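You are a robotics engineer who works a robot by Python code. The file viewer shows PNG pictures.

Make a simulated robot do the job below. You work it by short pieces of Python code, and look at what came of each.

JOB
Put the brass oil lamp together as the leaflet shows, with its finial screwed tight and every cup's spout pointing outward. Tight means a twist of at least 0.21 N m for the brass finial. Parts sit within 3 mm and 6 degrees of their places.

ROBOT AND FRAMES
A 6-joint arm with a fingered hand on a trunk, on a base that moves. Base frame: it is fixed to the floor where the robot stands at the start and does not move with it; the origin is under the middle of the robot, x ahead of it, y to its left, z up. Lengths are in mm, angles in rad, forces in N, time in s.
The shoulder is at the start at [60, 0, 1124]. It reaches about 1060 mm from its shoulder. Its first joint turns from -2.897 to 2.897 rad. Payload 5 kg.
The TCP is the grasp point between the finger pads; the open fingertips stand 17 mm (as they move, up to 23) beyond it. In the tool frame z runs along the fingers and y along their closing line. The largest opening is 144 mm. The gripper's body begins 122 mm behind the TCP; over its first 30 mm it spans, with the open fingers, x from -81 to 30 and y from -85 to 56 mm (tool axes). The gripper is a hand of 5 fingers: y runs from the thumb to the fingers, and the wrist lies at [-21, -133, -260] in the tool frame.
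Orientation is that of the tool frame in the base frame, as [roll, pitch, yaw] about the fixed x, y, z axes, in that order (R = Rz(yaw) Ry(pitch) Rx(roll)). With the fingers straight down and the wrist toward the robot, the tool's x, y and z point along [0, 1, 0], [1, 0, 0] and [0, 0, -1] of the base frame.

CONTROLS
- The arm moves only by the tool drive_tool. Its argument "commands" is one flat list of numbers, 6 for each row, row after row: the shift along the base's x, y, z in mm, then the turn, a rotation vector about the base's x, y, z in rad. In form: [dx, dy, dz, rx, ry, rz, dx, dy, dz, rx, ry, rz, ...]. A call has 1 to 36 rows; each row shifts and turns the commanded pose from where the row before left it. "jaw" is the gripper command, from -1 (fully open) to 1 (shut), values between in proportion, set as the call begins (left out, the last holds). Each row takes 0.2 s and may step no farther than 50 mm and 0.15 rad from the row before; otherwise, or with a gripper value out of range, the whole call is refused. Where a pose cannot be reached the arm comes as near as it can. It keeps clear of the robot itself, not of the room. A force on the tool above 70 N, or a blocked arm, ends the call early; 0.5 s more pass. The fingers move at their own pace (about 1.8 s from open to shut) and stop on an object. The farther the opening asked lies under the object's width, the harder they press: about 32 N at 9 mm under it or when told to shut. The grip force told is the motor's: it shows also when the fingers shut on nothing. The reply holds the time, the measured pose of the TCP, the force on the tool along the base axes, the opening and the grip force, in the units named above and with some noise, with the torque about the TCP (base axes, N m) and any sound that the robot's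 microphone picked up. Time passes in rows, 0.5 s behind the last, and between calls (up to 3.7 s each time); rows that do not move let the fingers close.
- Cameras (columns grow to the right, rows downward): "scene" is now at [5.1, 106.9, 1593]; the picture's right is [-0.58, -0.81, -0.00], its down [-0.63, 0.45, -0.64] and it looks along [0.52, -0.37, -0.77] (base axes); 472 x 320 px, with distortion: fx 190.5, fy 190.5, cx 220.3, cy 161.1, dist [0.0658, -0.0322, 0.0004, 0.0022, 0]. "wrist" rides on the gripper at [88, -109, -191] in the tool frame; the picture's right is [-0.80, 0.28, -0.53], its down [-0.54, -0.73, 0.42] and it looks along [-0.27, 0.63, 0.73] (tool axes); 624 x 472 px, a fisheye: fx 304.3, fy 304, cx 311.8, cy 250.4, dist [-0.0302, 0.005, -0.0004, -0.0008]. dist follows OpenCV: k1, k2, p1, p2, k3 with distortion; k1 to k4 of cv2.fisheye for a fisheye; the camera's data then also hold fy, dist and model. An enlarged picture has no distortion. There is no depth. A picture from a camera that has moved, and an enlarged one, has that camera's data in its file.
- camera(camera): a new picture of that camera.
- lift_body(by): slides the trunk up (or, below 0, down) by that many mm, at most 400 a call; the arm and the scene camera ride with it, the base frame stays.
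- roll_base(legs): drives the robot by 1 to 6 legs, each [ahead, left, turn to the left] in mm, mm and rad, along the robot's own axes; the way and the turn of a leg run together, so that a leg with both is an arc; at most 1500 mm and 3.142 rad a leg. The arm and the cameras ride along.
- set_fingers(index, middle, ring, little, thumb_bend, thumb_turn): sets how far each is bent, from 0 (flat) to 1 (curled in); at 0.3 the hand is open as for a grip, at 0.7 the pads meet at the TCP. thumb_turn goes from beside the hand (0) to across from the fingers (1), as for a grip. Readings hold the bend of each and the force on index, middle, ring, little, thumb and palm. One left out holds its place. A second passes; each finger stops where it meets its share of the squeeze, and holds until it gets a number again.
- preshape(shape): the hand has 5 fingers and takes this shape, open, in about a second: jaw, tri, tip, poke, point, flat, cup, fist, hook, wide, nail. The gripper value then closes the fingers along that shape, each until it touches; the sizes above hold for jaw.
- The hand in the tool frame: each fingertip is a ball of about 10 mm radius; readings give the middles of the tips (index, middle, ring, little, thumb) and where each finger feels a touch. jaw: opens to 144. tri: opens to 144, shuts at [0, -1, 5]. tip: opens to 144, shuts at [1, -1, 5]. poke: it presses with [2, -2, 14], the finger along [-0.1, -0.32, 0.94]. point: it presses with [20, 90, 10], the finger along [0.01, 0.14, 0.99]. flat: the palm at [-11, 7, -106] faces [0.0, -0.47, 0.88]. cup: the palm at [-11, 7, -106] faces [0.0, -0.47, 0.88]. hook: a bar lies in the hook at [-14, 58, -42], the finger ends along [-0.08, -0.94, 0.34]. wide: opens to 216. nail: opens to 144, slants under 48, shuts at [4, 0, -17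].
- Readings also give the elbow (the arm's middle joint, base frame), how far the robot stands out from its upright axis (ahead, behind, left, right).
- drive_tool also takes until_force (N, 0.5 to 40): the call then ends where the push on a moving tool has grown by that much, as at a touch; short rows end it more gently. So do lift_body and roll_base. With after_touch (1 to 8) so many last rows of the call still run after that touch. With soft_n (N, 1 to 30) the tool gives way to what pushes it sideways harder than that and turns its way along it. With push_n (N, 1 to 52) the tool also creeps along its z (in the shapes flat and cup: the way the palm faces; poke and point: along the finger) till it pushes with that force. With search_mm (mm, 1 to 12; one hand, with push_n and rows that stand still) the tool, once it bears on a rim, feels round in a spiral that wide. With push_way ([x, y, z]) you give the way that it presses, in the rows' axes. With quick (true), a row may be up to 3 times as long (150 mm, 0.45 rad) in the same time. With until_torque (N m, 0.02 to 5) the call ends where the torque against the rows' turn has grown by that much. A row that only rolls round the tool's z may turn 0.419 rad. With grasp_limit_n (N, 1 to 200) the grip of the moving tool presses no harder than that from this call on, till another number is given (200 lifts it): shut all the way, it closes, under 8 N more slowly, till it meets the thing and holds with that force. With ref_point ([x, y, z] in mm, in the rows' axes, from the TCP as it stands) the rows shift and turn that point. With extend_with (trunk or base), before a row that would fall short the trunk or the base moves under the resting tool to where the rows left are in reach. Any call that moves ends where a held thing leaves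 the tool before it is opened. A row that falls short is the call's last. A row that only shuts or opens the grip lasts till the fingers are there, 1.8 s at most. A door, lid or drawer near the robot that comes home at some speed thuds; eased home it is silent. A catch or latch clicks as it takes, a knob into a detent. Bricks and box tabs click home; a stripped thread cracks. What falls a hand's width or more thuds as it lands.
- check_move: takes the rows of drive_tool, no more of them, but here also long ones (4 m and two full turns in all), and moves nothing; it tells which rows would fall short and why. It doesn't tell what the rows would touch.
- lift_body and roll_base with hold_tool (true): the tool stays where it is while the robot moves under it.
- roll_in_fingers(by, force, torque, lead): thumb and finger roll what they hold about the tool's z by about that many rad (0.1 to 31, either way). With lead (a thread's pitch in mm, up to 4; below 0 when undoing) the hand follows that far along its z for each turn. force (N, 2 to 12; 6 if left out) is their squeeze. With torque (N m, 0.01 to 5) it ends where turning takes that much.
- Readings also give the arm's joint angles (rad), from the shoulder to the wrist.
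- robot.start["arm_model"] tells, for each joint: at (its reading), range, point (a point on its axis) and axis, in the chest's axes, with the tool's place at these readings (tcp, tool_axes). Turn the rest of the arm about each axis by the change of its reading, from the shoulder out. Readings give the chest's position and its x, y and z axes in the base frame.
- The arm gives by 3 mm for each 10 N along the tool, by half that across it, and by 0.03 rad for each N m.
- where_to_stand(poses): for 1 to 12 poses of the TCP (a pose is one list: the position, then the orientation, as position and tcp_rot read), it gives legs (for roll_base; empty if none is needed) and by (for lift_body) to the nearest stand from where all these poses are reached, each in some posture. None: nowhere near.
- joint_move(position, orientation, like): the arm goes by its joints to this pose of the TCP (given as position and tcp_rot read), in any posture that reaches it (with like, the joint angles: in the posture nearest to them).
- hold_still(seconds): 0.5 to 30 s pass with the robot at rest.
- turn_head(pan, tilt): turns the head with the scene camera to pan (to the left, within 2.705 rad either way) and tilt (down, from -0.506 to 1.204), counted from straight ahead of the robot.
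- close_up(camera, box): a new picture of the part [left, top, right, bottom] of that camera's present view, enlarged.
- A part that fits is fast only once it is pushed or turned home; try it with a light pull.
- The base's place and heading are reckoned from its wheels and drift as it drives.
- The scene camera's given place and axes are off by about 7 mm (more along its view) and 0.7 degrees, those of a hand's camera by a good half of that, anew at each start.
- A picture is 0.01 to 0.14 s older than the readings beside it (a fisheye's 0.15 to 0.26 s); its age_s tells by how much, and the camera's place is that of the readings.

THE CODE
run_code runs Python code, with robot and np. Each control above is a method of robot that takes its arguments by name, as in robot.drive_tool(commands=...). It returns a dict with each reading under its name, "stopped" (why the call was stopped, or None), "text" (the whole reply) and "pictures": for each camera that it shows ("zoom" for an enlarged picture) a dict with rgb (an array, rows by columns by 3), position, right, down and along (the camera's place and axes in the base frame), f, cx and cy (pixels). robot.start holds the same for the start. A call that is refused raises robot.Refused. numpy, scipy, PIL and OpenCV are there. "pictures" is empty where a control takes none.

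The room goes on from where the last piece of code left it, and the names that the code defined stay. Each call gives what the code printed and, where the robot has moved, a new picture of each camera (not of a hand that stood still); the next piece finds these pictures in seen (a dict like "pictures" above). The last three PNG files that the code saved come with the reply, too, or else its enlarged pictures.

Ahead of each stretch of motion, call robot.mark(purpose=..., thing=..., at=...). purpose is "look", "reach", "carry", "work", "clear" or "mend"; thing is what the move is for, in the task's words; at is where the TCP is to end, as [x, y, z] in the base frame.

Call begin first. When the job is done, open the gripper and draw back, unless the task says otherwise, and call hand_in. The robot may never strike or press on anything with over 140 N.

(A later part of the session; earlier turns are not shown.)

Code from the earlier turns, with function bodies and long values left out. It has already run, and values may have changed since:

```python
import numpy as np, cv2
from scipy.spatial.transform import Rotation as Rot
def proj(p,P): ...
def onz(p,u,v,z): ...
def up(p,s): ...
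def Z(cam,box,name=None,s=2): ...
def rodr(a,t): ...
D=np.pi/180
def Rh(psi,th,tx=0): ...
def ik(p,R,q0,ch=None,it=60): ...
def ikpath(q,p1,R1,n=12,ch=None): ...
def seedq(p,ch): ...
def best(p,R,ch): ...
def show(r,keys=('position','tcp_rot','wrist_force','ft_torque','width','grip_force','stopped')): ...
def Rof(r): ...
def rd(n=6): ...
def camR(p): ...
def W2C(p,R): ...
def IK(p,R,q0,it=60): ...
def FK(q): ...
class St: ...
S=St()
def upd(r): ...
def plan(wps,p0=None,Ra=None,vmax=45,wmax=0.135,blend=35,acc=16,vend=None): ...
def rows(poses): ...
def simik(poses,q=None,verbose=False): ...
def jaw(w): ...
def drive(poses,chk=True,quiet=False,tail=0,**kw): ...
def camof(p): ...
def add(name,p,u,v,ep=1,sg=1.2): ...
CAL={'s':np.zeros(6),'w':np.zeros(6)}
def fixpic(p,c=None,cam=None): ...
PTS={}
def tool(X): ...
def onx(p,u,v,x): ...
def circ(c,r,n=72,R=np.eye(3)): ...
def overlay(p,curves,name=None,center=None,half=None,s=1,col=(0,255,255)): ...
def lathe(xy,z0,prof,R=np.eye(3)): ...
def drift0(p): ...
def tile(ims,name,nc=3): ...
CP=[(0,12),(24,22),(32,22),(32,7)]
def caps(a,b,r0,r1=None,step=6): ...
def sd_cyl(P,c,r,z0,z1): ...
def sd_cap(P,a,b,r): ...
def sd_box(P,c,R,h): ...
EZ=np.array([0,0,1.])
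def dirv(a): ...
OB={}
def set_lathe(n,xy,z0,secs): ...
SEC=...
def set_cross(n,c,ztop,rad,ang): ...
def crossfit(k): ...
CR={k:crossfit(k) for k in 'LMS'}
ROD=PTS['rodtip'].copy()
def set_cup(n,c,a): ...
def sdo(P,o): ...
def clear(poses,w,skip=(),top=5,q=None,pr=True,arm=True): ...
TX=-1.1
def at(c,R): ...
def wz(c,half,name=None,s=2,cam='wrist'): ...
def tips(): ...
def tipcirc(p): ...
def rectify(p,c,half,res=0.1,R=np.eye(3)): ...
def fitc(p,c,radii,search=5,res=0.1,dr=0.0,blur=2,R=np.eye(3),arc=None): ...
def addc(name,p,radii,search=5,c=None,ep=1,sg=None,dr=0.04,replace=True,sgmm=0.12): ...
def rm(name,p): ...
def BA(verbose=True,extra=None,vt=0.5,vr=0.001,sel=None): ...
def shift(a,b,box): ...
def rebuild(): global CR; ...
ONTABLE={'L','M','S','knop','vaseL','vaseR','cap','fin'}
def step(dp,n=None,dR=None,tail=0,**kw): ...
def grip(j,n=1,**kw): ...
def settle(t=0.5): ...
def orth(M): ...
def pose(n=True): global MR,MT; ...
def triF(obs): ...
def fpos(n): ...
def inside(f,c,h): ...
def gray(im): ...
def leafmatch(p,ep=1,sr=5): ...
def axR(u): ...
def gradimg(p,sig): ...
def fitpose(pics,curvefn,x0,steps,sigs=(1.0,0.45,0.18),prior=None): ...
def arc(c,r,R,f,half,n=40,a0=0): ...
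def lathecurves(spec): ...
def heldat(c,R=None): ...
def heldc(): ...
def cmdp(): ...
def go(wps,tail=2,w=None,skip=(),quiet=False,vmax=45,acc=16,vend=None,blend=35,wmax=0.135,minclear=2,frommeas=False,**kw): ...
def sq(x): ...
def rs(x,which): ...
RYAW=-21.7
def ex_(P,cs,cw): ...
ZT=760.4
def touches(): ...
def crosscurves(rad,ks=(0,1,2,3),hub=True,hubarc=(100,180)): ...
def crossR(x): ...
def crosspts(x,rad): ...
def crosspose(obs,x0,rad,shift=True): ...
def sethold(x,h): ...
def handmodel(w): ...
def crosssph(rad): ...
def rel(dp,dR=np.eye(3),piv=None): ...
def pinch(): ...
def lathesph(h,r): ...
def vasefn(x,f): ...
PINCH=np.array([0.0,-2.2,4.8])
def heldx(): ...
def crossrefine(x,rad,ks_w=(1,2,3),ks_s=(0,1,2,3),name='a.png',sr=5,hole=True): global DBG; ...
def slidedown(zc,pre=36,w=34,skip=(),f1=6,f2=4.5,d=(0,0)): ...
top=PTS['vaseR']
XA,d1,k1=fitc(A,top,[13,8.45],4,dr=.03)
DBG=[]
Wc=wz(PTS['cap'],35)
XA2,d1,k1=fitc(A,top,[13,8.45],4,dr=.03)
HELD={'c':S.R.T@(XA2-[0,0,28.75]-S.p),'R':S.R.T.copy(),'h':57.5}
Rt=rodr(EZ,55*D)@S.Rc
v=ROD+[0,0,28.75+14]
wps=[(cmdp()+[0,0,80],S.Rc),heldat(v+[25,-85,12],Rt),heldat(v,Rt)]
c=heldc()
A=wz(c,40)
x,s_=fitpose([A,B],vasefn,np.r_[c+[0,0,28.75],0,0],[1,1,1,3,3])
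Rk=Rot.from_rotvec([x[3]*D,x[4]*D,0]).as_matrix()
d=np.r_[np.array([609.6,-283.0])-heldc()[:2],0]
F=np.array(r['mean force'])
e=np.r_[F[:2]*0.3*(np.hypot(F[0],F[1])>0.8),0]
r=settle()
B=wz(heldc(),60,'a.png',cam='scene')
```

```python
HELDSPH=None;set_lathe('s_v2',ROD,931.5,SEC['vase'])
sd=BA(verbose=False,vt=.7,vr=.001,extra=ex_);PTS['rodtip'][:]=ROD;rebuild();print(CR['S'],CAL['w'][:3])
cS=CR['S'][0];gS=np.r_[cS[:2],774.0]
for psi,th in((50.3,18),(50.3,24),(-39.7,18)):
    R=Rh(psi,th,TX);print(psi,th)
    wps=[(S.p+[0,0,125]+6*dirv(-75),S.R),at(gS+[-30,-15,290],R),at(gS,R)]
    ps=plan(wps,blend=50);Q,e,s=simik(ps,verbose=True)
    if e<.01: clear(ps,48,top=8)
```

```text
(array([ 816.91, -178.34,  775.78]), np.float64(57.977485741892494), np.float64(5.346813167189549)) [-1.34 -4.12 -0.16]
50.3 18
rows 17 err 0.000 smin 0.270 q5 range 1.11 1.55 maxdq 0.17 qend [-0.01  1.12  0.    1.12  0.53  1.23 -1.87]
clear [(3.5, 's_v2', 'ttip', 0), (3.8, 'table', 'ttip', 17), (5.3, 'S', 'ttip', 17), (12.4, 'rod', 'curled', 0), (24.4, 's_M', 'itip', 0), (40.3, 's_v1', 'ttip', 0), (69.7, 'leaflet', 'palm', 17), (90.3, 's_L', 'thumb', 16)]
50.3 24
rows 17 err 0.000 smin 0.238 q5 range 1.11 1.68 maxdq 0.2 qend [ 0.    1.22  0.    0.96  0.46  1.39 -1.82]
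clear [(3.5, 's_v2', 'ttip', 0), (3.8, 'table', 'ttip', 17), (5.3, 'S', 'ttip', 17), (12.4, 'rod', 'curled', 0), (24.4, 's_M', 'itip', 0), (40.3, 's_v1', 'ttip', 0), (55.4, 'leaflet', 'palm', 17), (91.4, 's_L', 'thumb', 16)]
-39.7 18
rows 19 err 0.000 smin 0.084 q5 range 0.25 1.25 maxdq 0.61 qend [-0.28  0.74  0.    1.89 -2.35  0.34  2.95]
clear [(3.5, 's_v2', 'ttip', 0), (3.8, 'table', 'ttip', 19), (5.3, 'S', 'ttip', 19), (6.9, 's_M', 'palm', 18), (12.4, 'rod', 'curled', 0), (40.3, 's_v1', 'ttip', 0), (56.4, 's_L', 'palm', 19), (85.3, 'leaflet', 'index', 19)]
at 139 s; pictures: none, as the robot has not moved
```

```python
RS=Rh(CR['S'][2]+45,20,TX)
robot.mark(purpose='clear',thing='vase spacer (step 6)',at=(S.p+[0,0,60]).tolist())
r=robot.drive_tool(commands=[0.]*6,jaw=jaw(48));upd(r);show(r)
robot.mark(purpose='reach',thing='small cross arm (step 7)',at=gS.tolist())
p0=cmdp()
wps=[(p0+[0,0,135]+6*dirv(-75),S.Rc),at(gS+[-25,-12,270],RS),at(gS+[0,0,30],RS)]
r=go(wps,blend=55,w=48,vend=8,tail=3)
top=np.r_[cS[:2],775.8];A=wz(top,25);XA,d1,k1=fitc(A,top-[0,0,.6],[17],4,dr=.03,arc=(-50,150));print(top,XA,k1)
tile([overlay(A,[circ(XA,17)],center=top,half=25,s=600)],'a.png',1)
```

```text
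{'position': [610.1, -281.5, 967.5], 'tcp_rot': [3.122, -0.491, 1.796], 'wrist_force': [0.1, 0.2, 0.5], 'ft_torque': [-0.01, 0.02, 0.0], 'width': 49.4, 'grip_force': 0.0, 'stopped': None}
clear [(3.5, 's_v2', 'ttip', 0), (12.4, 'rod', 'curled', 0), (22.3, 'S', 'ttip', 18)]
t 144.8 rows 21 smin 0.27 err [-2.14  0.41 -1.02] [-0.19  0.03  0.06] F [-0.02, -0.59, -0.21] T [0.03, 0.0, 0.0] w 49.3 ff 0.1 0.0 stop: None []
[ 816.91 -178.34  775.8 ] [ 815.97 -177.86  775.2 ] 0.99625
at 145 s; pictures: scene, wrist, a.png
```

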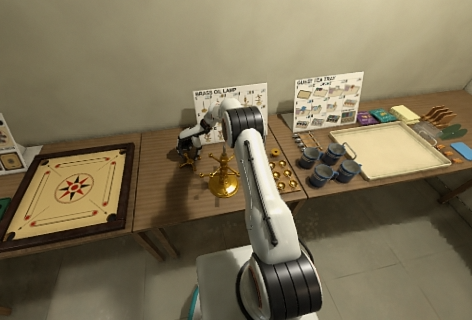

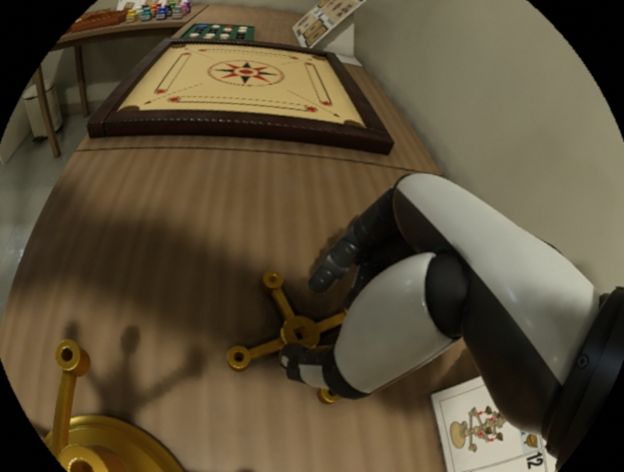

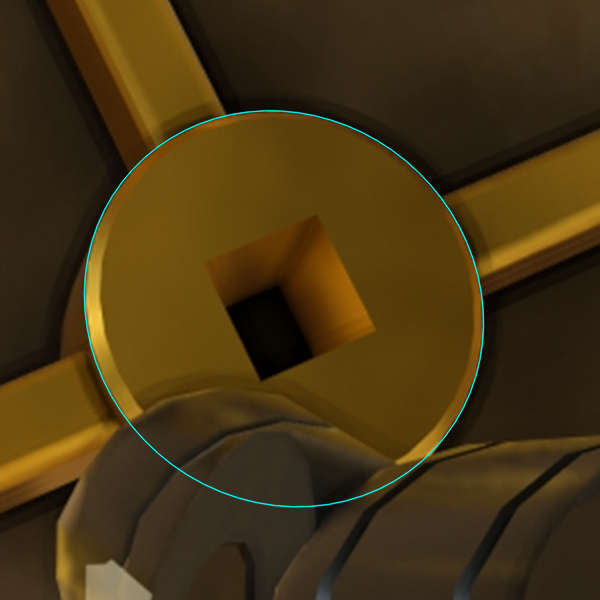

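```python
zc=0.5*((cmdp()+S.Rc@PINCH)[2]+pinch()[2])
d=np.r_[XA[:2]-pinch()[:2],773.8-zc];print(d)
r=go([rel(d,piv=PINCH)],vmax=12,acc=8,vend=4,tail=0);print(r['touch'],tips())
r=grip(1.0,2,grasp_limit_n=20);pose();print(r['touch'],touches(),tips())
assert r['finger forces'][0]>12 and r['finger forces'][4]>12 and max(t[2] for t in touches())<775.5
ONTABLE.discard('S');OB.pop('S')
x=crossrefine(np.r_[XA[:2],776,0,0,CR['S'][2]],58,ks_w=(1,2),ks_s=(),sr=3,name='b.png');print(x)
x[2:5]=[776.2,0,0];sethold(x,16);HELDSPH=crosssph(58)
robot.mark(purpose='carry',thing='small cross arm (step 7)',at=[ROD[0],ROD[1],1003])
Rt=rodr(EZ,RYAW*D)@HELD['R'].T;psi=np.angle(complex(*Rt[:2,1]))/D;print(psi)
v=ROD+[0,0,8+14]+34*dirv(psi-90)
wps=[rel([0,0,200]),heldat(v+[110,30,22],rodr(EZ,6*D)@Rt),heldat(v,Rt)]
r=go(wps,blend=50,w=34,vmax=38,acc=9,vend=7,tail=3,skip=('table',));print(r['touch'])
x=crossrefine(heldx(),58,ks_w=(1,2),ks_s=(1,2));sethold(x,16)
A=wz(ROD,30,'b.png');B=wz(ROD+[0,0,10],60,'c.png',cam='scene');print(proj(fixpic(A),ROD),proj(fixpic(B),ROD))
```

```text
[  1.21   0.09 -29.44]
t 146.1 rows 5 smin 0.26 err [ 0.44 -1.59  0.74] [-0.22  0.01 -0.02] F [-0.7, 0.1, 0.1] T [0.01, -0.04, -0.03] w 49.3 ff 0.0 0.0 stop: None []
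Traceback (most recent call last):
  File "code79", line 4, in <module>
    r=go([rel(d,piv=PINCH)],vmax=12,acc=8,vend=4,tail=0);print(r['touch'],tips())
                                                               ~^^^^^^^^^
KeyError: 'touch'
at 146 s; pictures: scene, wrist
```

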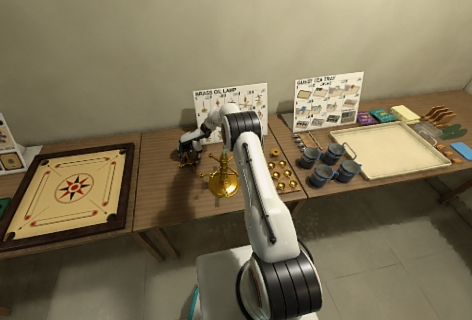

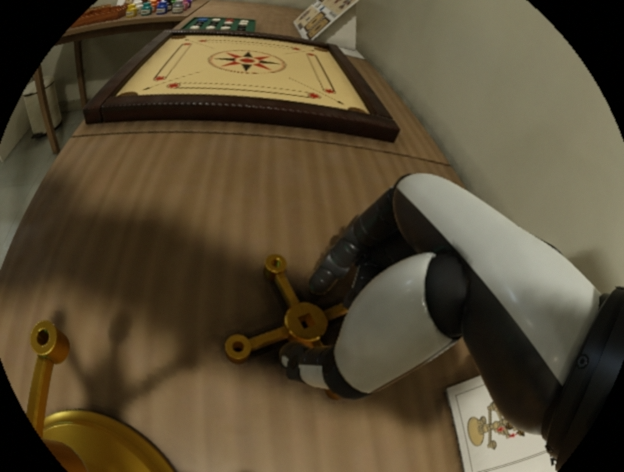

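```python
print(tips())
dz=-float(np.clip(tips()[:,2].mean()-773.9,0,1.5))
r=robot.drive_tool(commands=[0,0,dz,0,0,0,0,0,0,0,0,0],jaw=1.0,grasp_limit_n=20);upd(r);S.sum=S.sum+[0,0,dz]
r=robot.drive_tool(commands=[0.]*6,jaw=1.0) if min(r['finger forces'][0],r['finger forces'][4])<12 else r;upd(r)
pose();print(dz,r['finger forces'],r['touch'],touches(),tips())
assert r['finger forces'][0]>12 and r['finger forces'][4]>12 and max(t[2] for t in touches())<775.5
ONTABLE.discard('S');OB.pop('S')
x=crossrefine(np.r_[XA[:2],776,0,0,CR['S'][2]],58,ks_w=(1,2),ks_s=(),sr=3,name='b.png');print(x)
x[2:5]=[776.2,0,0];sethold(x,16);HELDSPH=crosssph(58)
robot.mark(purpose='carry',thing='small cross arm (step 7)',at=[ROD[0],ROD[1],1003])
Rt=rodr(EZ,RYAW*D)@HELD['R'].T;psi=np.angle(complex(*Rt[:2,1]))/D;print(psi)
v=ROD+[0,0,8+14]+34*dirv(psi-90)
wps=[rel([0,0,200]),heldat(v+[110,30,22],rodr(EZ,6*D)@Rt),heldat(v,Rt)]
r=go(wps,blend=50,w=34,vmax=38,acc=9,vend=7,tail=3,skip=('table',));print(r['touch'])
x=crossrefine(heldx(),58,ks_w=(1,2),ks_s=(1,2));sethold(x,16)
A=wz(ROD,30,'b.png');B=wz(ROD+[0,0,10],60,'c.png',cam='scene');print(proj(fixpic(A),ROD),proj(fixpic(B),ROD))
```

```text
[[ 840.54 -151.86  774.11]
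 [ 797.06 -204.7   775.34]]
-0.8246388128005719 [8.1, 0.0, 0.1, 0.1, 9.8, 0.0] [[0.9, 12.7, 6.0], None, None, None, [-0.6, -23.8, 6.0]] [array([ 824.7, -167.1,  773.8]), array([ 802.3, -196. ,  772.7])] [[ 828.59 -162.72  773.68]
 [ 797.92 -201.5   774.76]]
Traceback (most recent call last):
  File "code80", line 7, in <module>
    assert r['finger forces'][0]>12 and r['finger forces'][4]>12 and max(t[2] for t in touches())<775.5
           ^^^^^^^^^^^^^^^^^^^^^^^^^^^^^^^^^^^^^^^^^^^^^^^^^^^^^^^^^^^^^^^^^^^^^^^^^^^^^^^^^^^^^^^^^^^^
AssertionError
at 149 s; pictures: scene, wrist
```

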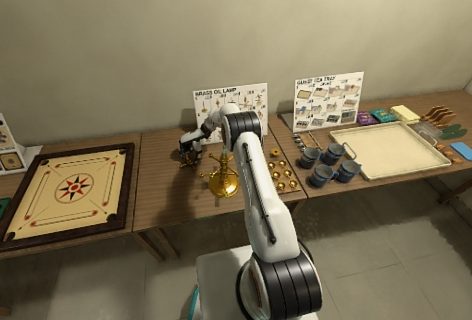

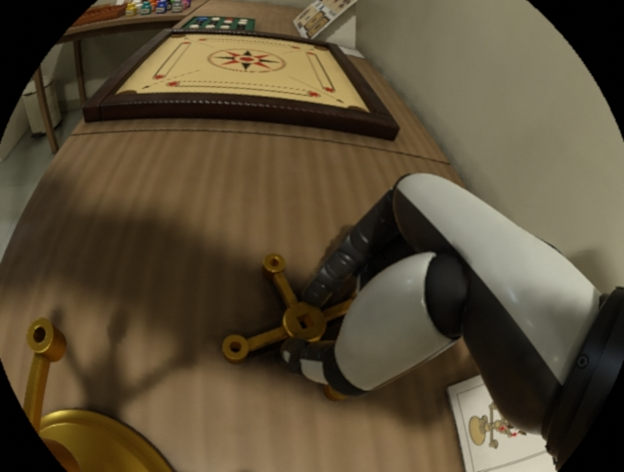

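```python
print(S.last['text'])
ONTABLE.discard('S');OB.pop('S')
sethold(np.r_[XA[:2],776.2,0,0,CR['S'][2]],16)
robot.mark(purpose='carry',thing='small cross arm (step 7)',at=[ROD[0],ROD[1],1003])
r=go([rel([0,0,25])],vmax=10,acc=5,tail=2);print(r['touch'],r['grip_force'])
x=crossrefine(heldx(),58,ks_w=(1,2),ks_s=(1,2),sr=4);sethold(x,16)
```

```text
time_s: 148.7
position: [818.3, -178.6, 779.1]
tcp_rot: [3.126, -0.344, 2.448]
wrist_force: [-0.1, -0.5, 0.6]
mean force: [-0.05, -0.32, 0.39]
ft_torque: [-0.04, 0.05, -0.01]
width: 28.2
grip_force: 8.9
shape: tip
bend: [0.64, 1.0, 1.0, 1.0, 0.59, 1.0]
finger forces: [8.1, 0.0, 0.1, 0.1, 9.8, 0.0]
fingertips: [[0.7, 18.6, 6.1], [-11.5, -3.9, -83.6], [-35.8, -7.1, -93.4], [-52.0, -9.4, -100.8], [-0.1, -30.8, 3.9]]
touch: [[0.9, 12.7, 6.0], -, -, -, [-0.6, -23.8, 6.0]]
joint angles: [-0.009, 1.15, 0.0, 1.068, 0.503, 1.278, -1.845]
elbow: [473.0, -268.9, 1234.3]
joints allow a turn about the tool's z of: [0.873, -0.349]
trunk travel left (down, up): [-533.0, 57.0]
robot x, y, heading: [84.1, -165.5, -0.252]
stands out: [838.0, 319.0, 319.0, 319.0]
chest position: [88.2, -168.4, 1123.3]
chest axes: [[0.9675, -0.2529, -0.0018], [0.2529, 0.9675, -0.0006], [0.0019, 0.0001, 1.0]]
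head pan, tilt: [-0.201, 0.881]
in tool [-1.14 -1.19 10.96] up [ 0.34  0.01 -0.94]
t 150.0 rows 6 smin 0.26 err [-0.5   0.39  0.82] [-0.09 -0.05 -0.01] F [0.28, -0.05, -2.67] T [-0.01, 0.02, 0.03] w 28.2 ff 17.9 17.7 stop: None []
[[0.5, 12.8, 6.1], None, None, None, [0.4, -22.4, 3.3]] 20.2
pose [ 815.24 -178.13  800.96    0.87    0.74    5.84] res 0.6 sceneshift [ 0.48 -0.61] sq yaw 0.08
in tool [-0.91 -3.15 11.19] up [ 0.32  0.01 -0.95]
at 150 s; pictures: scene, wrist, a.png
```

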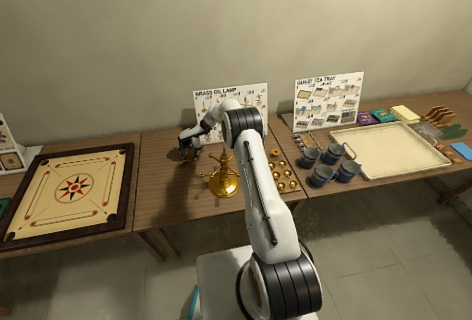

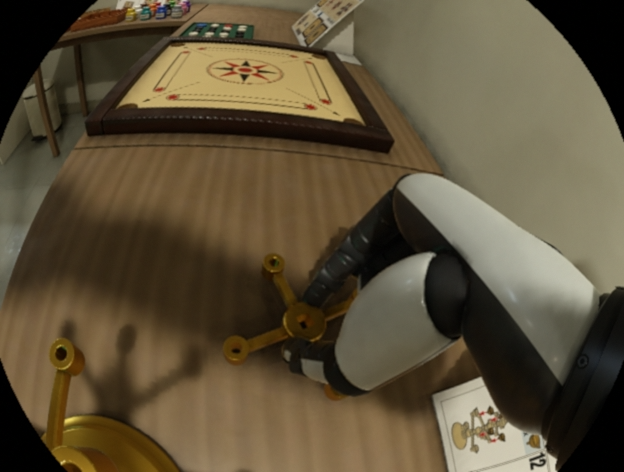

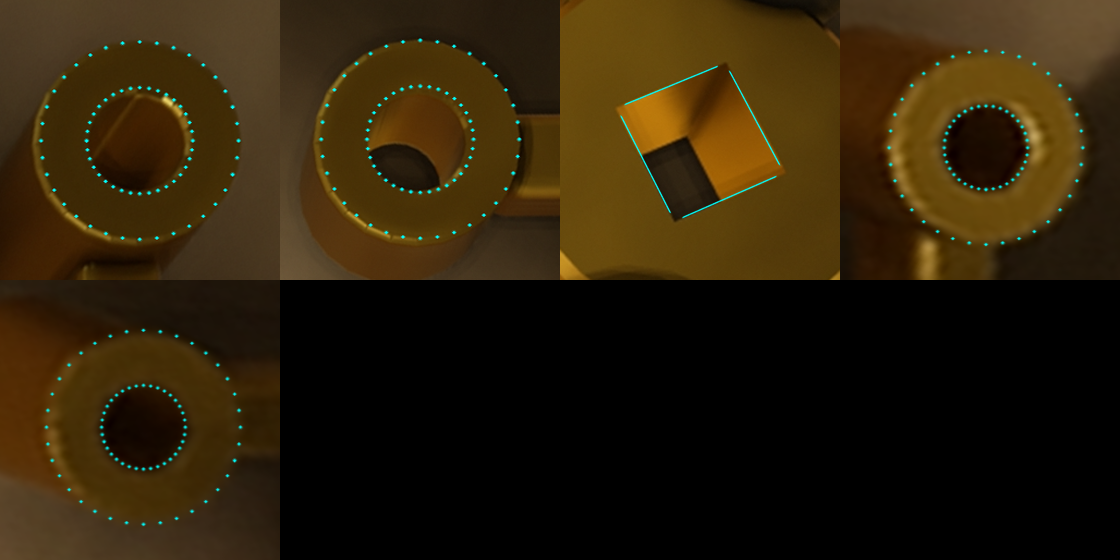

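```python
HELDSPH=crosssph(58)
Rt=rodr(EZ,RYAW*D)@HELD['R'].T;psi=np.angle(complex(*Rt[:2,1]))/D;print(psi)
v=ROD+[0,0,8+14]+34*dirv(psi-90)
wps=[rel([0,0,190]),heldat(v+[110,30,22],rodr(EZ,6*D)@Rt),heldat(v,Rt)]
r=go(wps,blend=50,w=34,vmax=40,acc=10,vend=7,tail=3,skip=('table',));print(r['touch'])
x=crossrefine(heldx(),58,ks_w=(1,2),ks_s=(1,2));sethold(x,16)
A=wz(ROD,30,'b.png');B=wz(ROD+[0,0,10],60,'c.png',cam='scene');print(proj(fixpic(A),ROD),proj(fixpic(B),ROD))
```

```text
22.45666040288767
clear [(17.6, 'rod', 'held', 14), (69.0, 's_M', 'cam', 0), (75.6, 'leaflet', 'palm', 0)]
t 154.1 rows 20 smin 0.27 err [-0.58 -2.17  1.36] [-0.29  0.13  0.21] F [-0.05, 0.4, -3.25] T [-0.01, -0.02, -0.02] w 28.2 ff 17.9 17.7 stop: None []
[[1.5, 12.4, 5.7], None, None, None, [1.1, -22.4, 4.0]]
pose [ 621.59 -315.97 1082.09   -0.13   -0.18  -21.43] res 0.8 sceneshift [-0.78 -0.06] sq yaw 0.16
in tool [-0.99 -2.87 11.66] up [ 0.32  0.01 -0.95]
[[653.41 596.38]] [[710.35 539.47]]
at 154 s; pictures: scene, wrist, a.png, b.png, c.png
```

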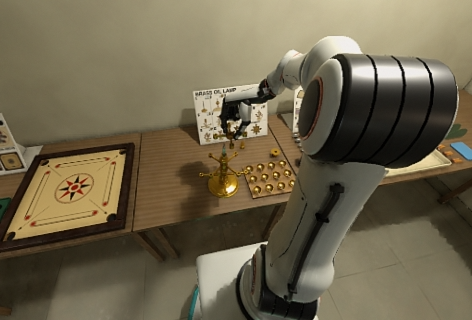

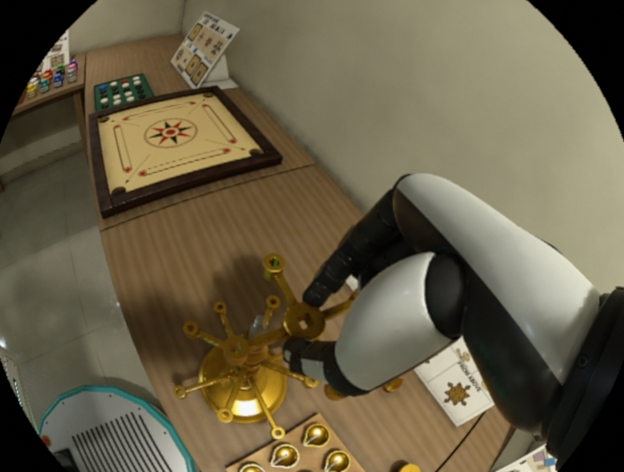

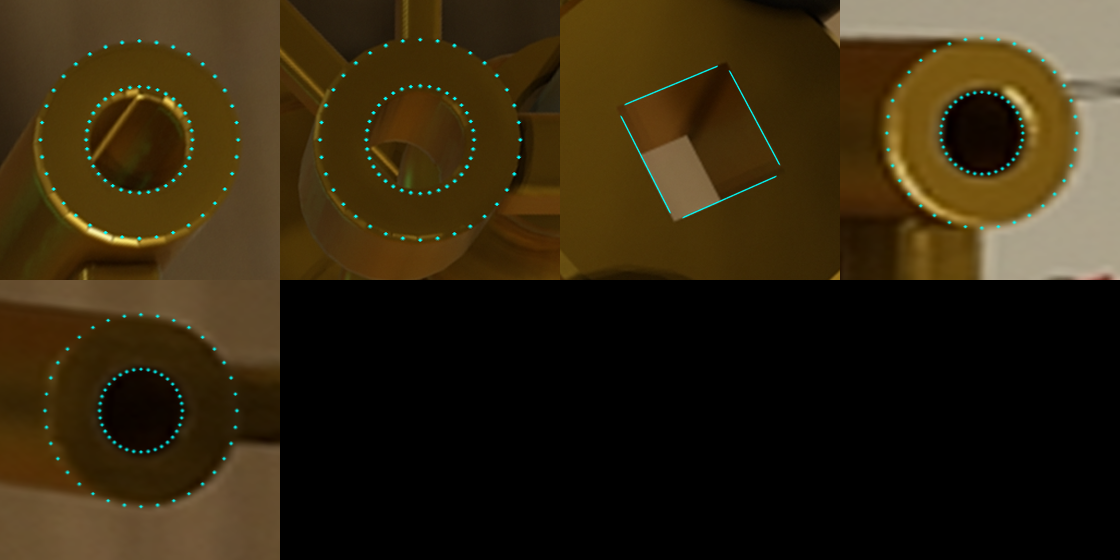

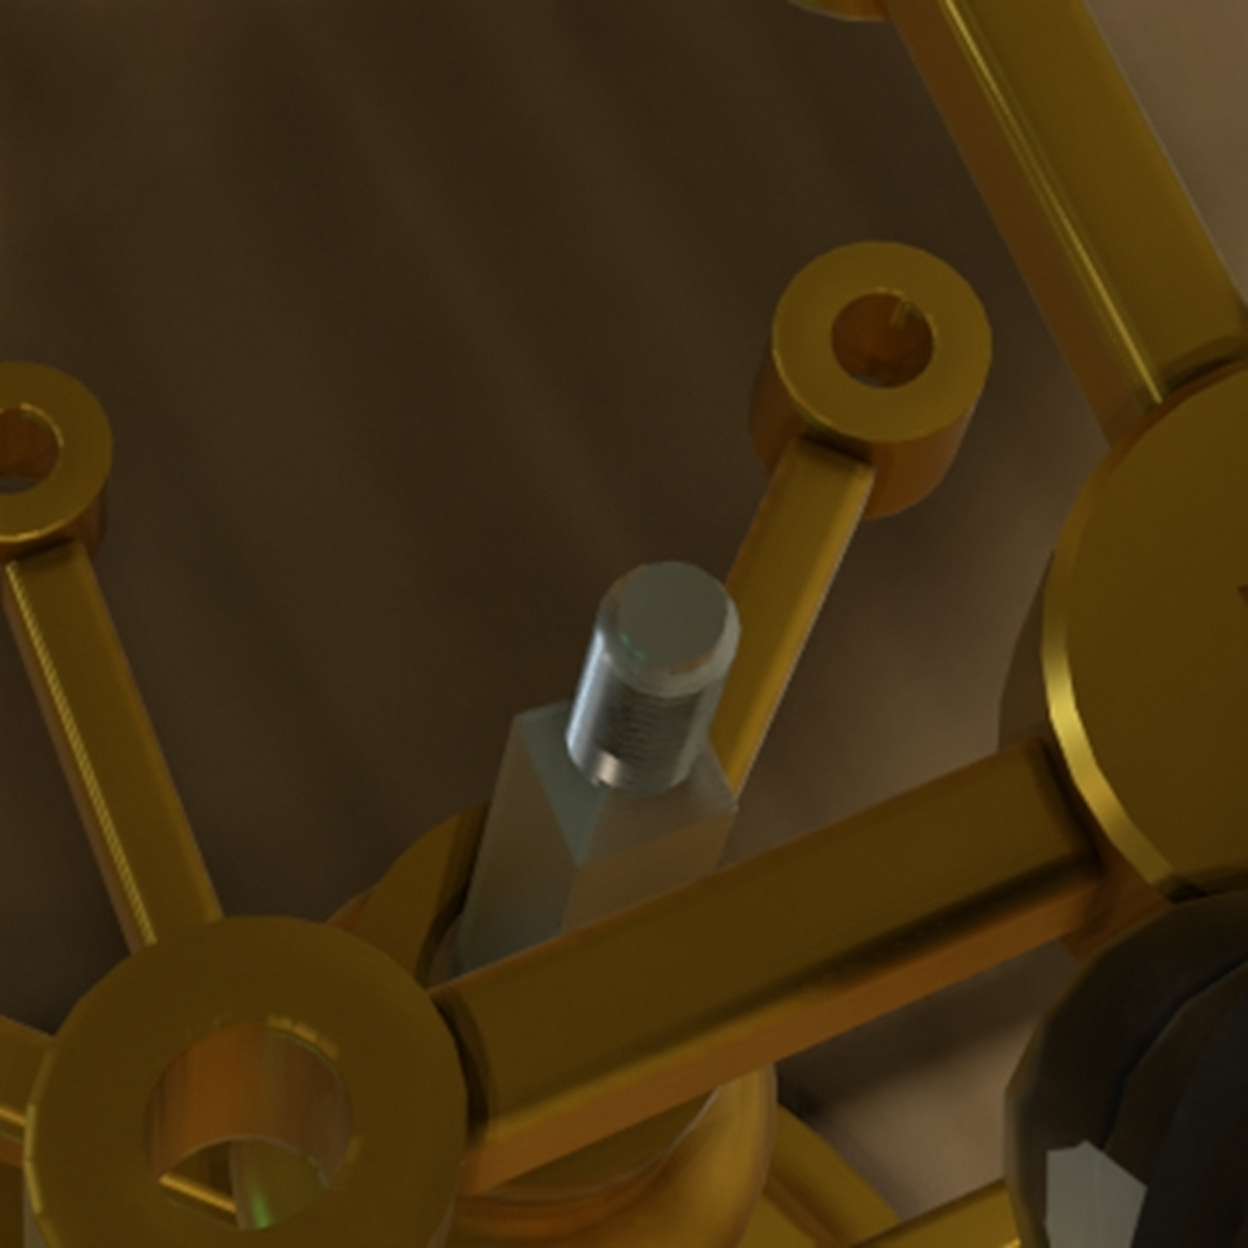

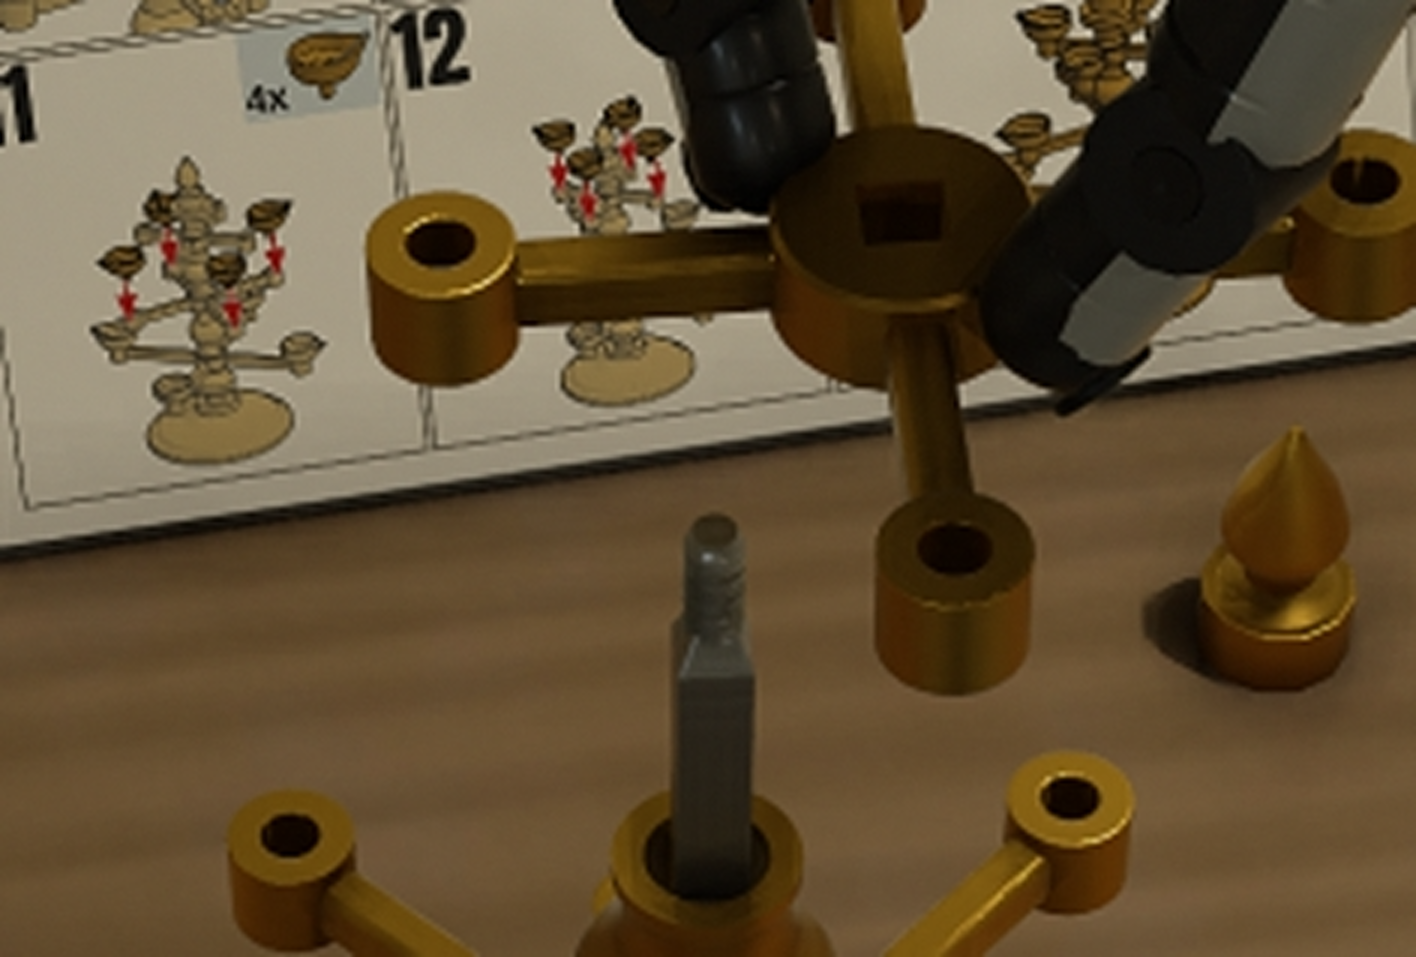

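```python
tipX=onz(fixpic(A),672,616,1051.5);print(tipX,onz(fixpic(B),714,535,1051.5))
dR=rodr(EZ,(RYAW-0.0)*D)@crossR(x).T
d=np.r_[(tipX-heldc())[:2],0];d*=1-0.6/np.linalg.norm(d);dz=tipX[2]-(heldc()[2]-8);print(d,dz)
r=go([rel(d+[0,0,dz+7],dR),rel(d+[0,0,dz-12],dR)],vmax=5,acc=5,blend=5,until_force=4,tail=2)
print(heldc()-ROD,r['fingertips'][4])
A=wz(heldc(),20);B=wz(heldc(),35,cam='scene')
tile([overlay(p,[[np.r_[heldc()[:2],1051.5]]],center=heldc(),half=20,s=700) for p in(A,B)],'a.png',2)
```

```text
[ 608.82 -284.08 1051.5 ] [ 609.24 -283.13 1051.5 ]
[-12.57  31.35   0.  ] -14.587060634456293
t 157.3 rows 14 smin 0.42 err [0.14 1.16 0.4 ] [ 0.02 -0.13  0.02] F [0.27, -0.23, -3.01] T [0.02, -0.02, -0.03] w 25.9 ff 18.0 17.7 stop: None []
[ 0.69  0.8  -4.39] [0.9, -29.5, 4.2]
at 157 s; pictures: scene, wrist, a.png
```

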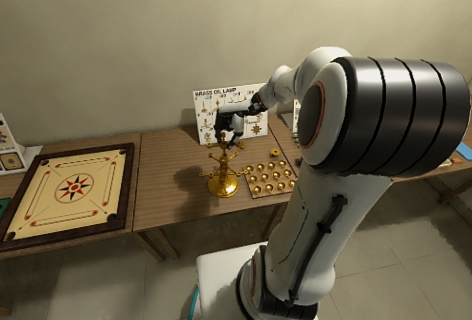

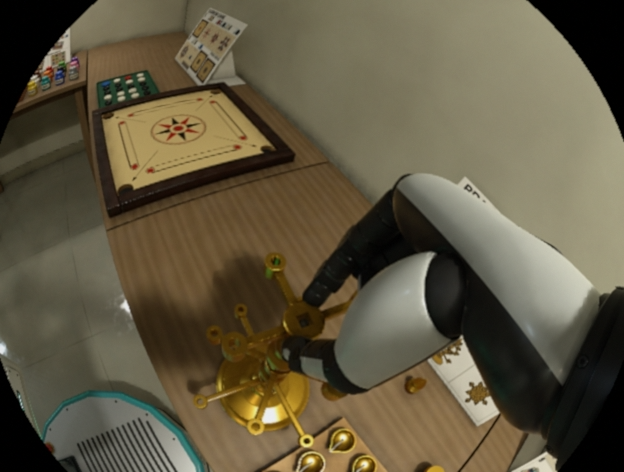

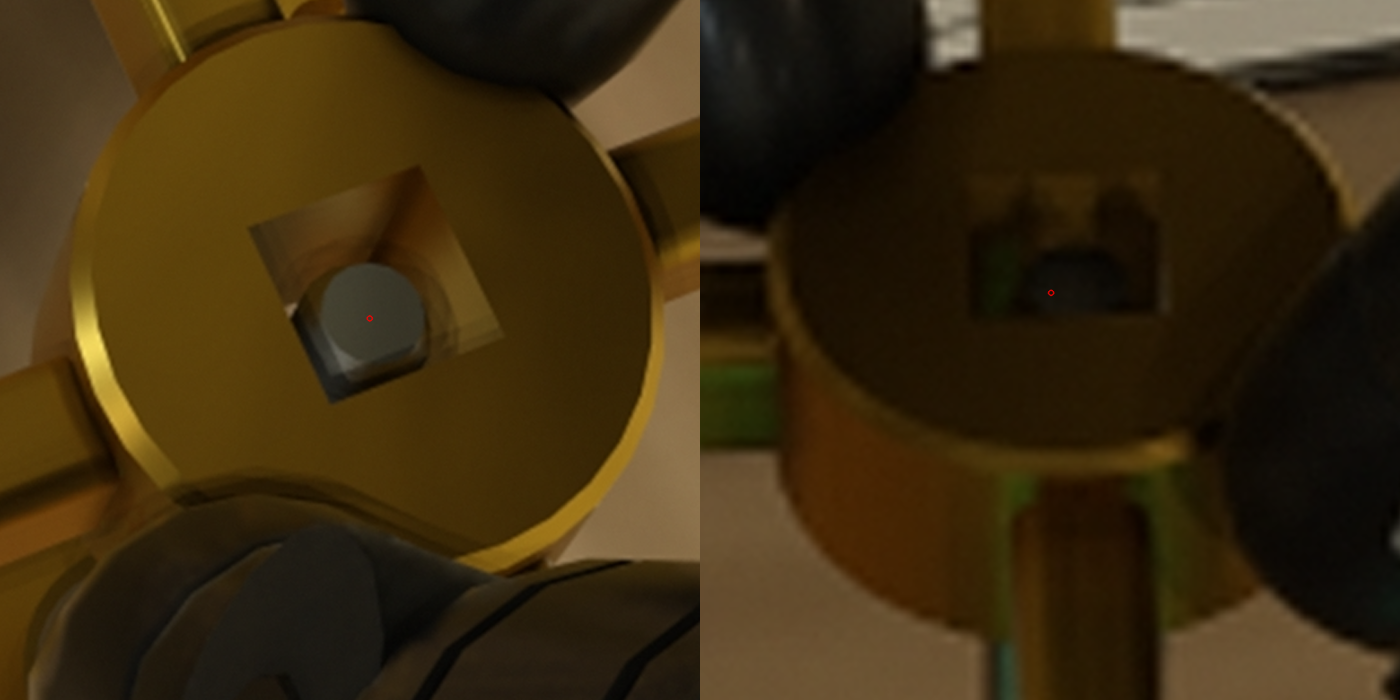

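```python
r=go([rel([-0.15,-0.4,-4]),rel([-0.15,-0.4,-58])],vmax=4.5,acc=4.5,blend=2,until_force=5,tail=0)
r=settle();pose();print('rest',heldc(),r.get('mean force',r['wrist_force']))
x=crossrefine(heldx(),58,ks_w=(1,2),ks_s=(1,2),hole=False);XS=x.copy()
B=wz(heldc(),60,'b.png',cam='scene')
```

```text
t 160.5 rows 14 smin 0.41 err [-0.26  0.91  8.41] [-0.07 -0.14  0.  ] F [0.4, 0.2, -0.9] T [0.03, -0.02, -0.01] w 26.4 ff 18.3 18.1 stop: stopped in row 14: the force on the tool changed by as much as was asked; the commanded pose now lies on the row's line, as far along as the tool got []
rest [ 609.23 -282.19  996.91] [-0.04, -0.21, -1.27]
pose [ 608.75 -280.91 1012.08   -7.47   -2.48  -22.26] res 1.5 sceneshift [ 1.53 -0.99] sq yaw 0
at 161 s; pictures: scene, wrist, a.png, b.png
```

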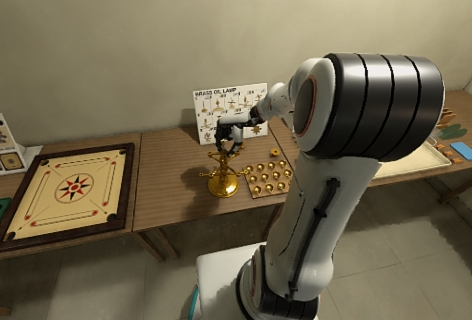

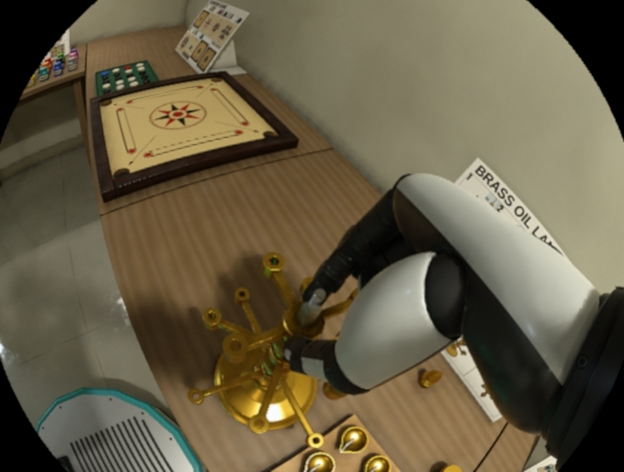

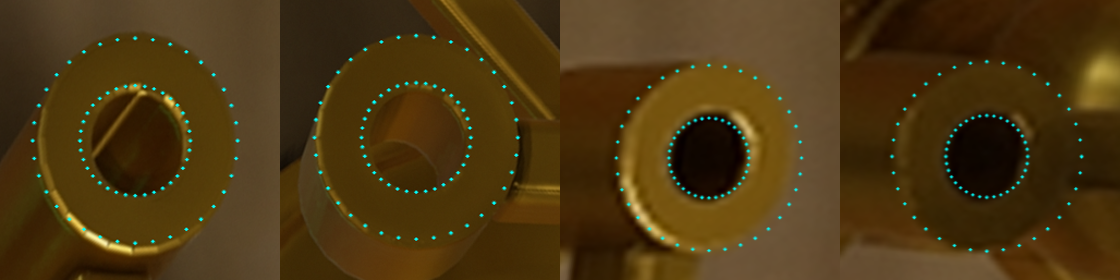

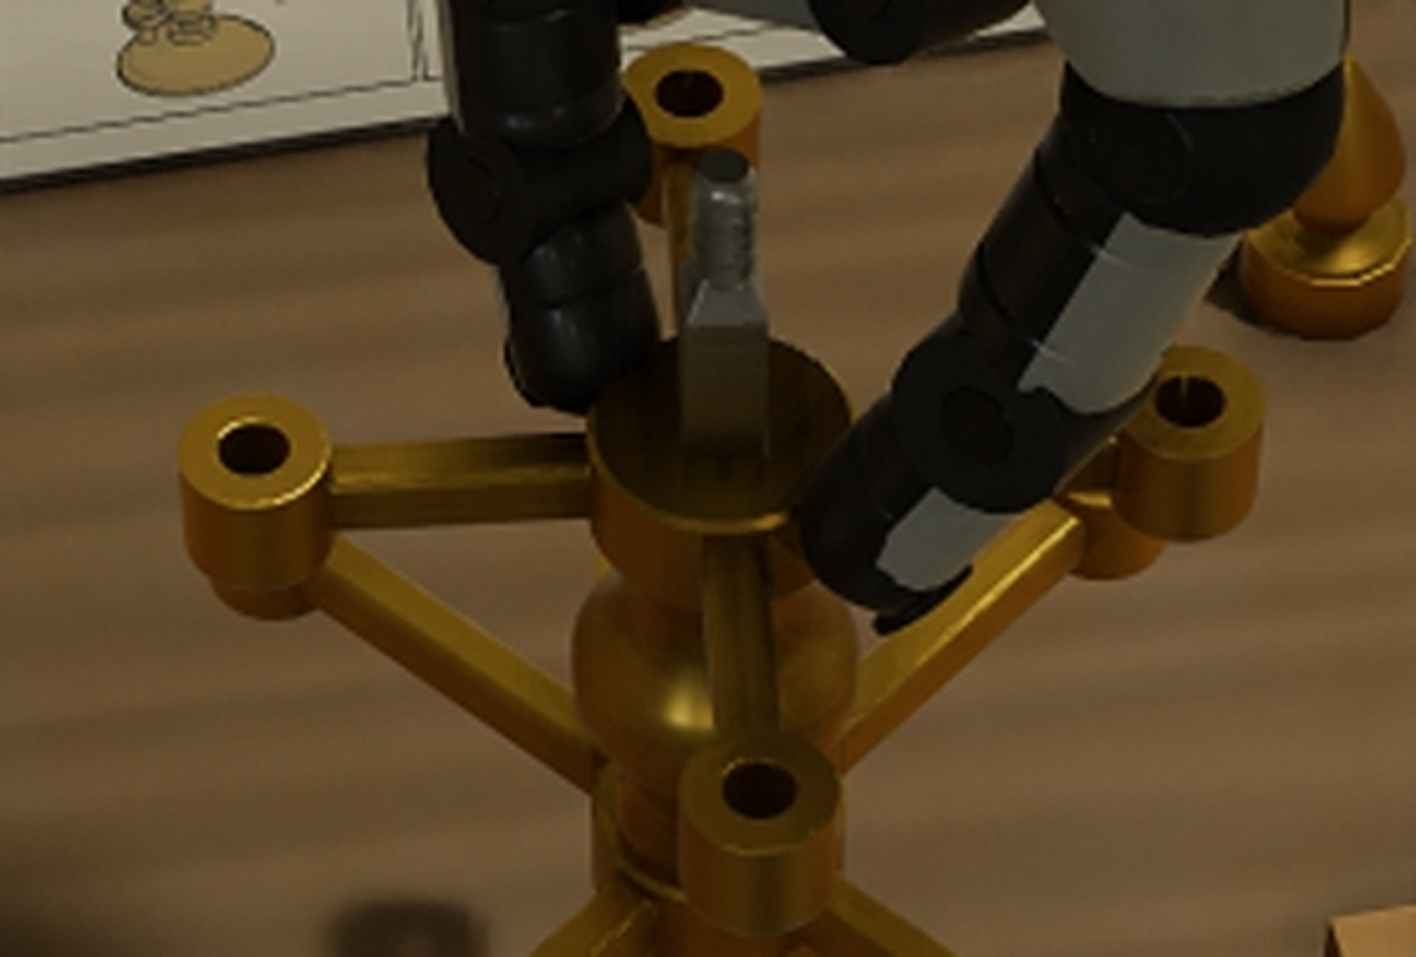

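```python
HELDSPH=None;set_cross('s_S',ROD,1005,58,RYAW)
gC=np.r_[PTS['cap'][:2],789.5];RC=Rh(-10,20,TX)
p0=cmdp();wps=[(p0+[0,0,50]+4*dirv(-68),S.Rc),(p0+[0,0,55]+80*dirv(-75),S.Rc),at(gC+[0,10,130],RC),at(gC+[0,0,25],RC)]
ps=plan(wps+[at(gC,RC)],blend=45);simik(ps,verbose=True);c=clear(ps,54,top=7)
assert c[0][0]>1.5
robot.mark(purpose='clear',thing='small cross arm (step 7)',at=(S.p+[0,0,50]).tolist())
r=robot.drive_tool(commands=[0.]*6,jaw=jaw(55));upd(r);show(r)
robot.mark(purpose='reach',thing='brass cap (step 8)',at=gC.tolist())
r=go(wps,blend=45,w=55,acc=12,vend=8,tail=3)
top=PTS['cap'];A=wz(top,45)
XA,d1,k1=fitc(A,top,[23.5,8.45],4,dr=.02);print(top,XA,k1)
CP=[(0,13),(25,23.5),(33.8,23.5),(33.8,8.45)]
tile([overlay(A,lathe(XA,ZT,CP)+tipcirc(A),center=top-[0,0,5],half=45,s=700)],'a.png',1)
```

```text
rows 15 err 0.000 smin 0.283 q5 range 0.96 1.34 maxdq 0.1 qend [ 0.73  0.99  0.    1.35  0.79  0.96 -1.69]
clear [(1.3, 'cap', 'ttip', 15), (7.4, 's_S', 'ttip', 0), (9.8, 'rod', 'curled', 0), (11.5, 'cup23', 'ttip', 15), (14.0, 'tray', 'ttip', 15), (15.9, 's_v2', 'ttip', 0), (19.2, 'table', 'ttip', 15)]
Traceback (most recent call last):
  File "code85", line 6, in <module>
    assert c[0][0]>1.5
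           ^^^^^^^^^^^
AssertionError
at 161 s; pictures: none, as the robot has not moved
```

```python
robot.mark(purpose='clear',thing='small cross arm (step 7)',at=(S.p+[0,0,50]).tolist())
r=robot.drive_tool(commands=[0.]*6,jaw=jaw(60));upd(r);show(r)
robot.mark(purpose='reach',thing='brass cap (step 8)',at=gC.tolist())
r=go(wps,blend=45,w=60,acc=12,vend=8,tail=3)
top=PTS['cap'];A=wz(top,45)
XA,d1,k1=fitc(A,top,[23.5,8.45],4,dr=.02);print(top,XA,k1)
CP=[(0,13),(25,23.5),(33.8,23.5),(33.8,8.45)]
tile([overlay(A,lathe(XA,ZT,CP)+tipcirc(A),center=top-[0,0,5],half=45,s=700)],'a.png',1)
```

```text
{'position': [612.4, -285.5, 1008.6], 'tcp_rot': [3.13, -0.328, 1.964], 'wrist_force': [-0.4, 1.0, 0.9], 'ft_torque': [0.02, 0.01, -0.02], 'width': 58.6, 'grip_force': 0.1, 'stopped': None}
clear [(9.7, 'rod', 'curled', 0), (10.4, 's_S', 'ttip', 0), (15.5, 'cap', 'ttip', 16)]
t 167.3 rows 19 smin 0.29 err [ 0.04 -0.25 -0.33] [ 0.23 -0.25  0.09] F [0.12, 0.02, -0.08] T [0.01, 0.0, 0.0] w 58.6 ff 0.1 0.0 stop: None []
[ 655.13 -629.34  794.47] [ 656.4  -628.74  794.47] 0.99875
at 167 s; pictures: scene, wrist, a.png
```

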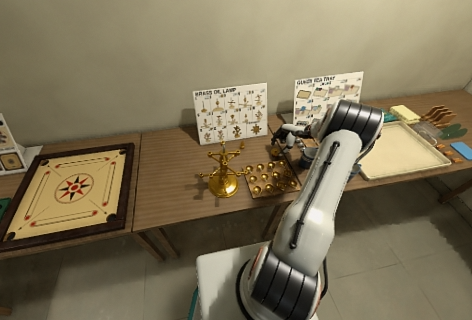

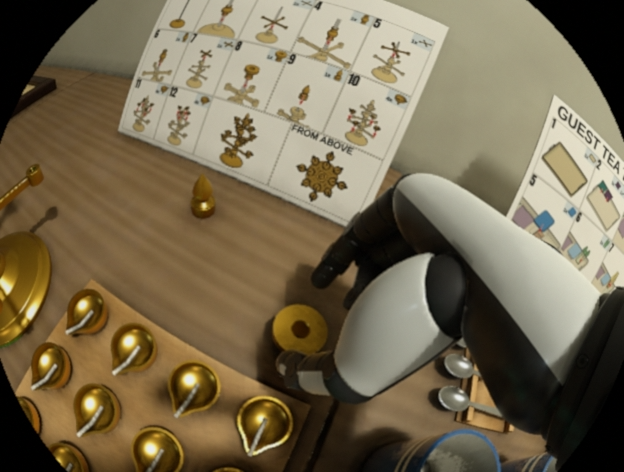

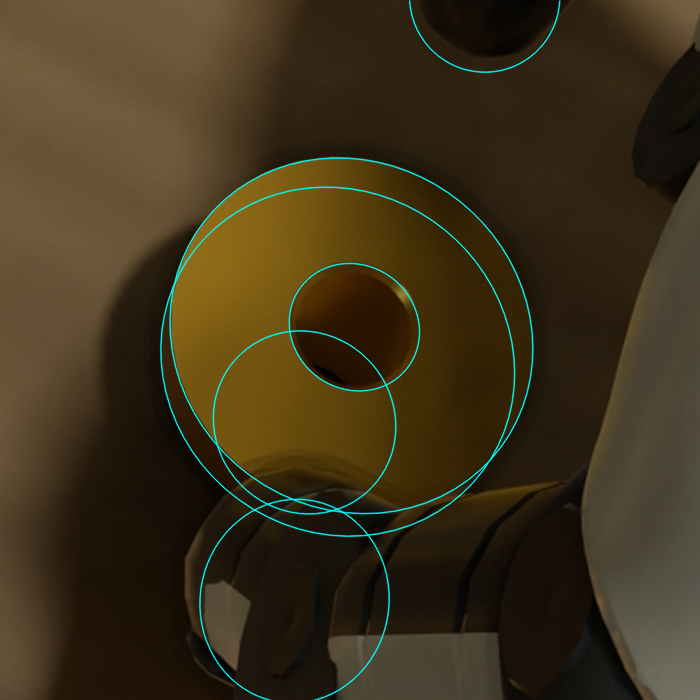

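```python
W9a=Z('wrist',[20,275,165,440]);W9b=Z('wrist',[155,345,305,472]);leafmatch(Z('wrist',[140,20,400,220]))
PINCH=np.array([0.0,-2.0,4.6])
d=np.r_[XA[:2]-pinch()[:2],789.6-pinch()[2]];print(d)
r=go([rel(d,piv=PINCH)],vmax=12,acc=8,vend=4,tail=0)
r=grip(1.0,2,grasp_limit_n=12);pose();print(r['touch'],touches())
assert r['finger forces'][0]>6 and r['finger forces'][4]>6
A=wz(top,35);XA2,d1,k1=fitc(A,top,[23.5,8.45],4,dr=.02);print(XA2,k1)
HELD={'c':S.R.T@(XA2-[0,0,17]-S.p),'R':S.R.T.copy(),'h':34};print(HELD['c'])
ONTABLE.discard('cap');OB.pop('cap');HELDSPH=lathesph(34,19)
robot.mark(purpose='carry',thing='brass cap (step 8)',at=[ROD[0],ROD[1],1038])
Rt=rodr(EZ,28*D)@S.Rc;v=ROD+[0,0,17+14]
wps=[(cmdp()+[0,0,90],S.Rc),heldat(v+[12,-100,12],Rt),heldat(v,Rt)]
r=go(wps,blend=60,w=44,vmax=42,acc=12,vend=7,tail=3,skip=('table',))
capfn=lathecurves([(0,23.5,180,0,'ws'),(0,8.45,180,0,'w'),(8.8,23.5,70,0,'s'),(33.8,13,65,0,'s')])
c=heldc();A=wz(c,40);B=wz(c-[0,0,10],50,cam='scene')
x,s_=fitpose([A,B],capfn,np.r_[c+[0,0,17],0,0],[1,1,1,3,3]);print(x,s_,c+[0,0,17],r['touch'])
tile([overlay(p,capfn(x,fixpic(p))+[[ROD]],center=c-[0,0,8],half=45,s=700) for p in(A,B)],'a.png',2)
```

```text
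[  1.03   0.94 -24.76]
t 168.6 rows 4 smin 0.28 err [-0.74 -1.15 -0.44] [ 0.04 -0.12  0.1 ] F [-1.0, -0.4, -1.4] T [0.01, -0.02, -0.02] w 58.6 ff 0.0 0.0 stop: None []
{'position': [656.3, -631.6, 794.1], 'tcp_rot': [3.122, -0.353, 1.398], 'wrist_force': [0.2, -0.6, 1.1], 'ft_torque': [-0.01, -0.01, 0.02], 'width': 42.4, 'grip_force': 12.0, 'stopped': None}
  tips [1.2, 27.7, 5.7] [0.2, -34.0, 4.3] ff [10.9, 0.0, 0.1, 0.1, 10.7, 0.0]
[[1.3, 21.5, 4.9], None, None, None, [-1.8, -26.1, 2.9]] [array([ 678.9, -632.4,  789.5]), array([ 631.4, -627.4,  789.4])]
[ 656.32 -630.36  794.47] 1.0
[-4.6  -1.29 15.06]
clear [(9.0, 'rod', 'held', 17), (15.0, 'cup23', 'ttip', 0), (18.6, 'tray', 'ttip', 0)]
t 175.4 rows 20 smin 0.28 err [-0.47 -1.58  0.91] [-0.06 -0.   -0.04] F [-0.17, -0.26, -2.06] T [-0.01, -0.02, -0.02] w 40.3 ff 9.8 9.4 stop: None []
[ 609.43 -284.73 1099.26   -0.09    1.2 ] 359.5261513242683 [ 608.53 -284.1  1100.1 ] [[0.5, 20.5, 6.5], None, None, None, [-3.1, -25.6, 3.8]]
at 175 s; pictures: scene, wrist, a.png
```

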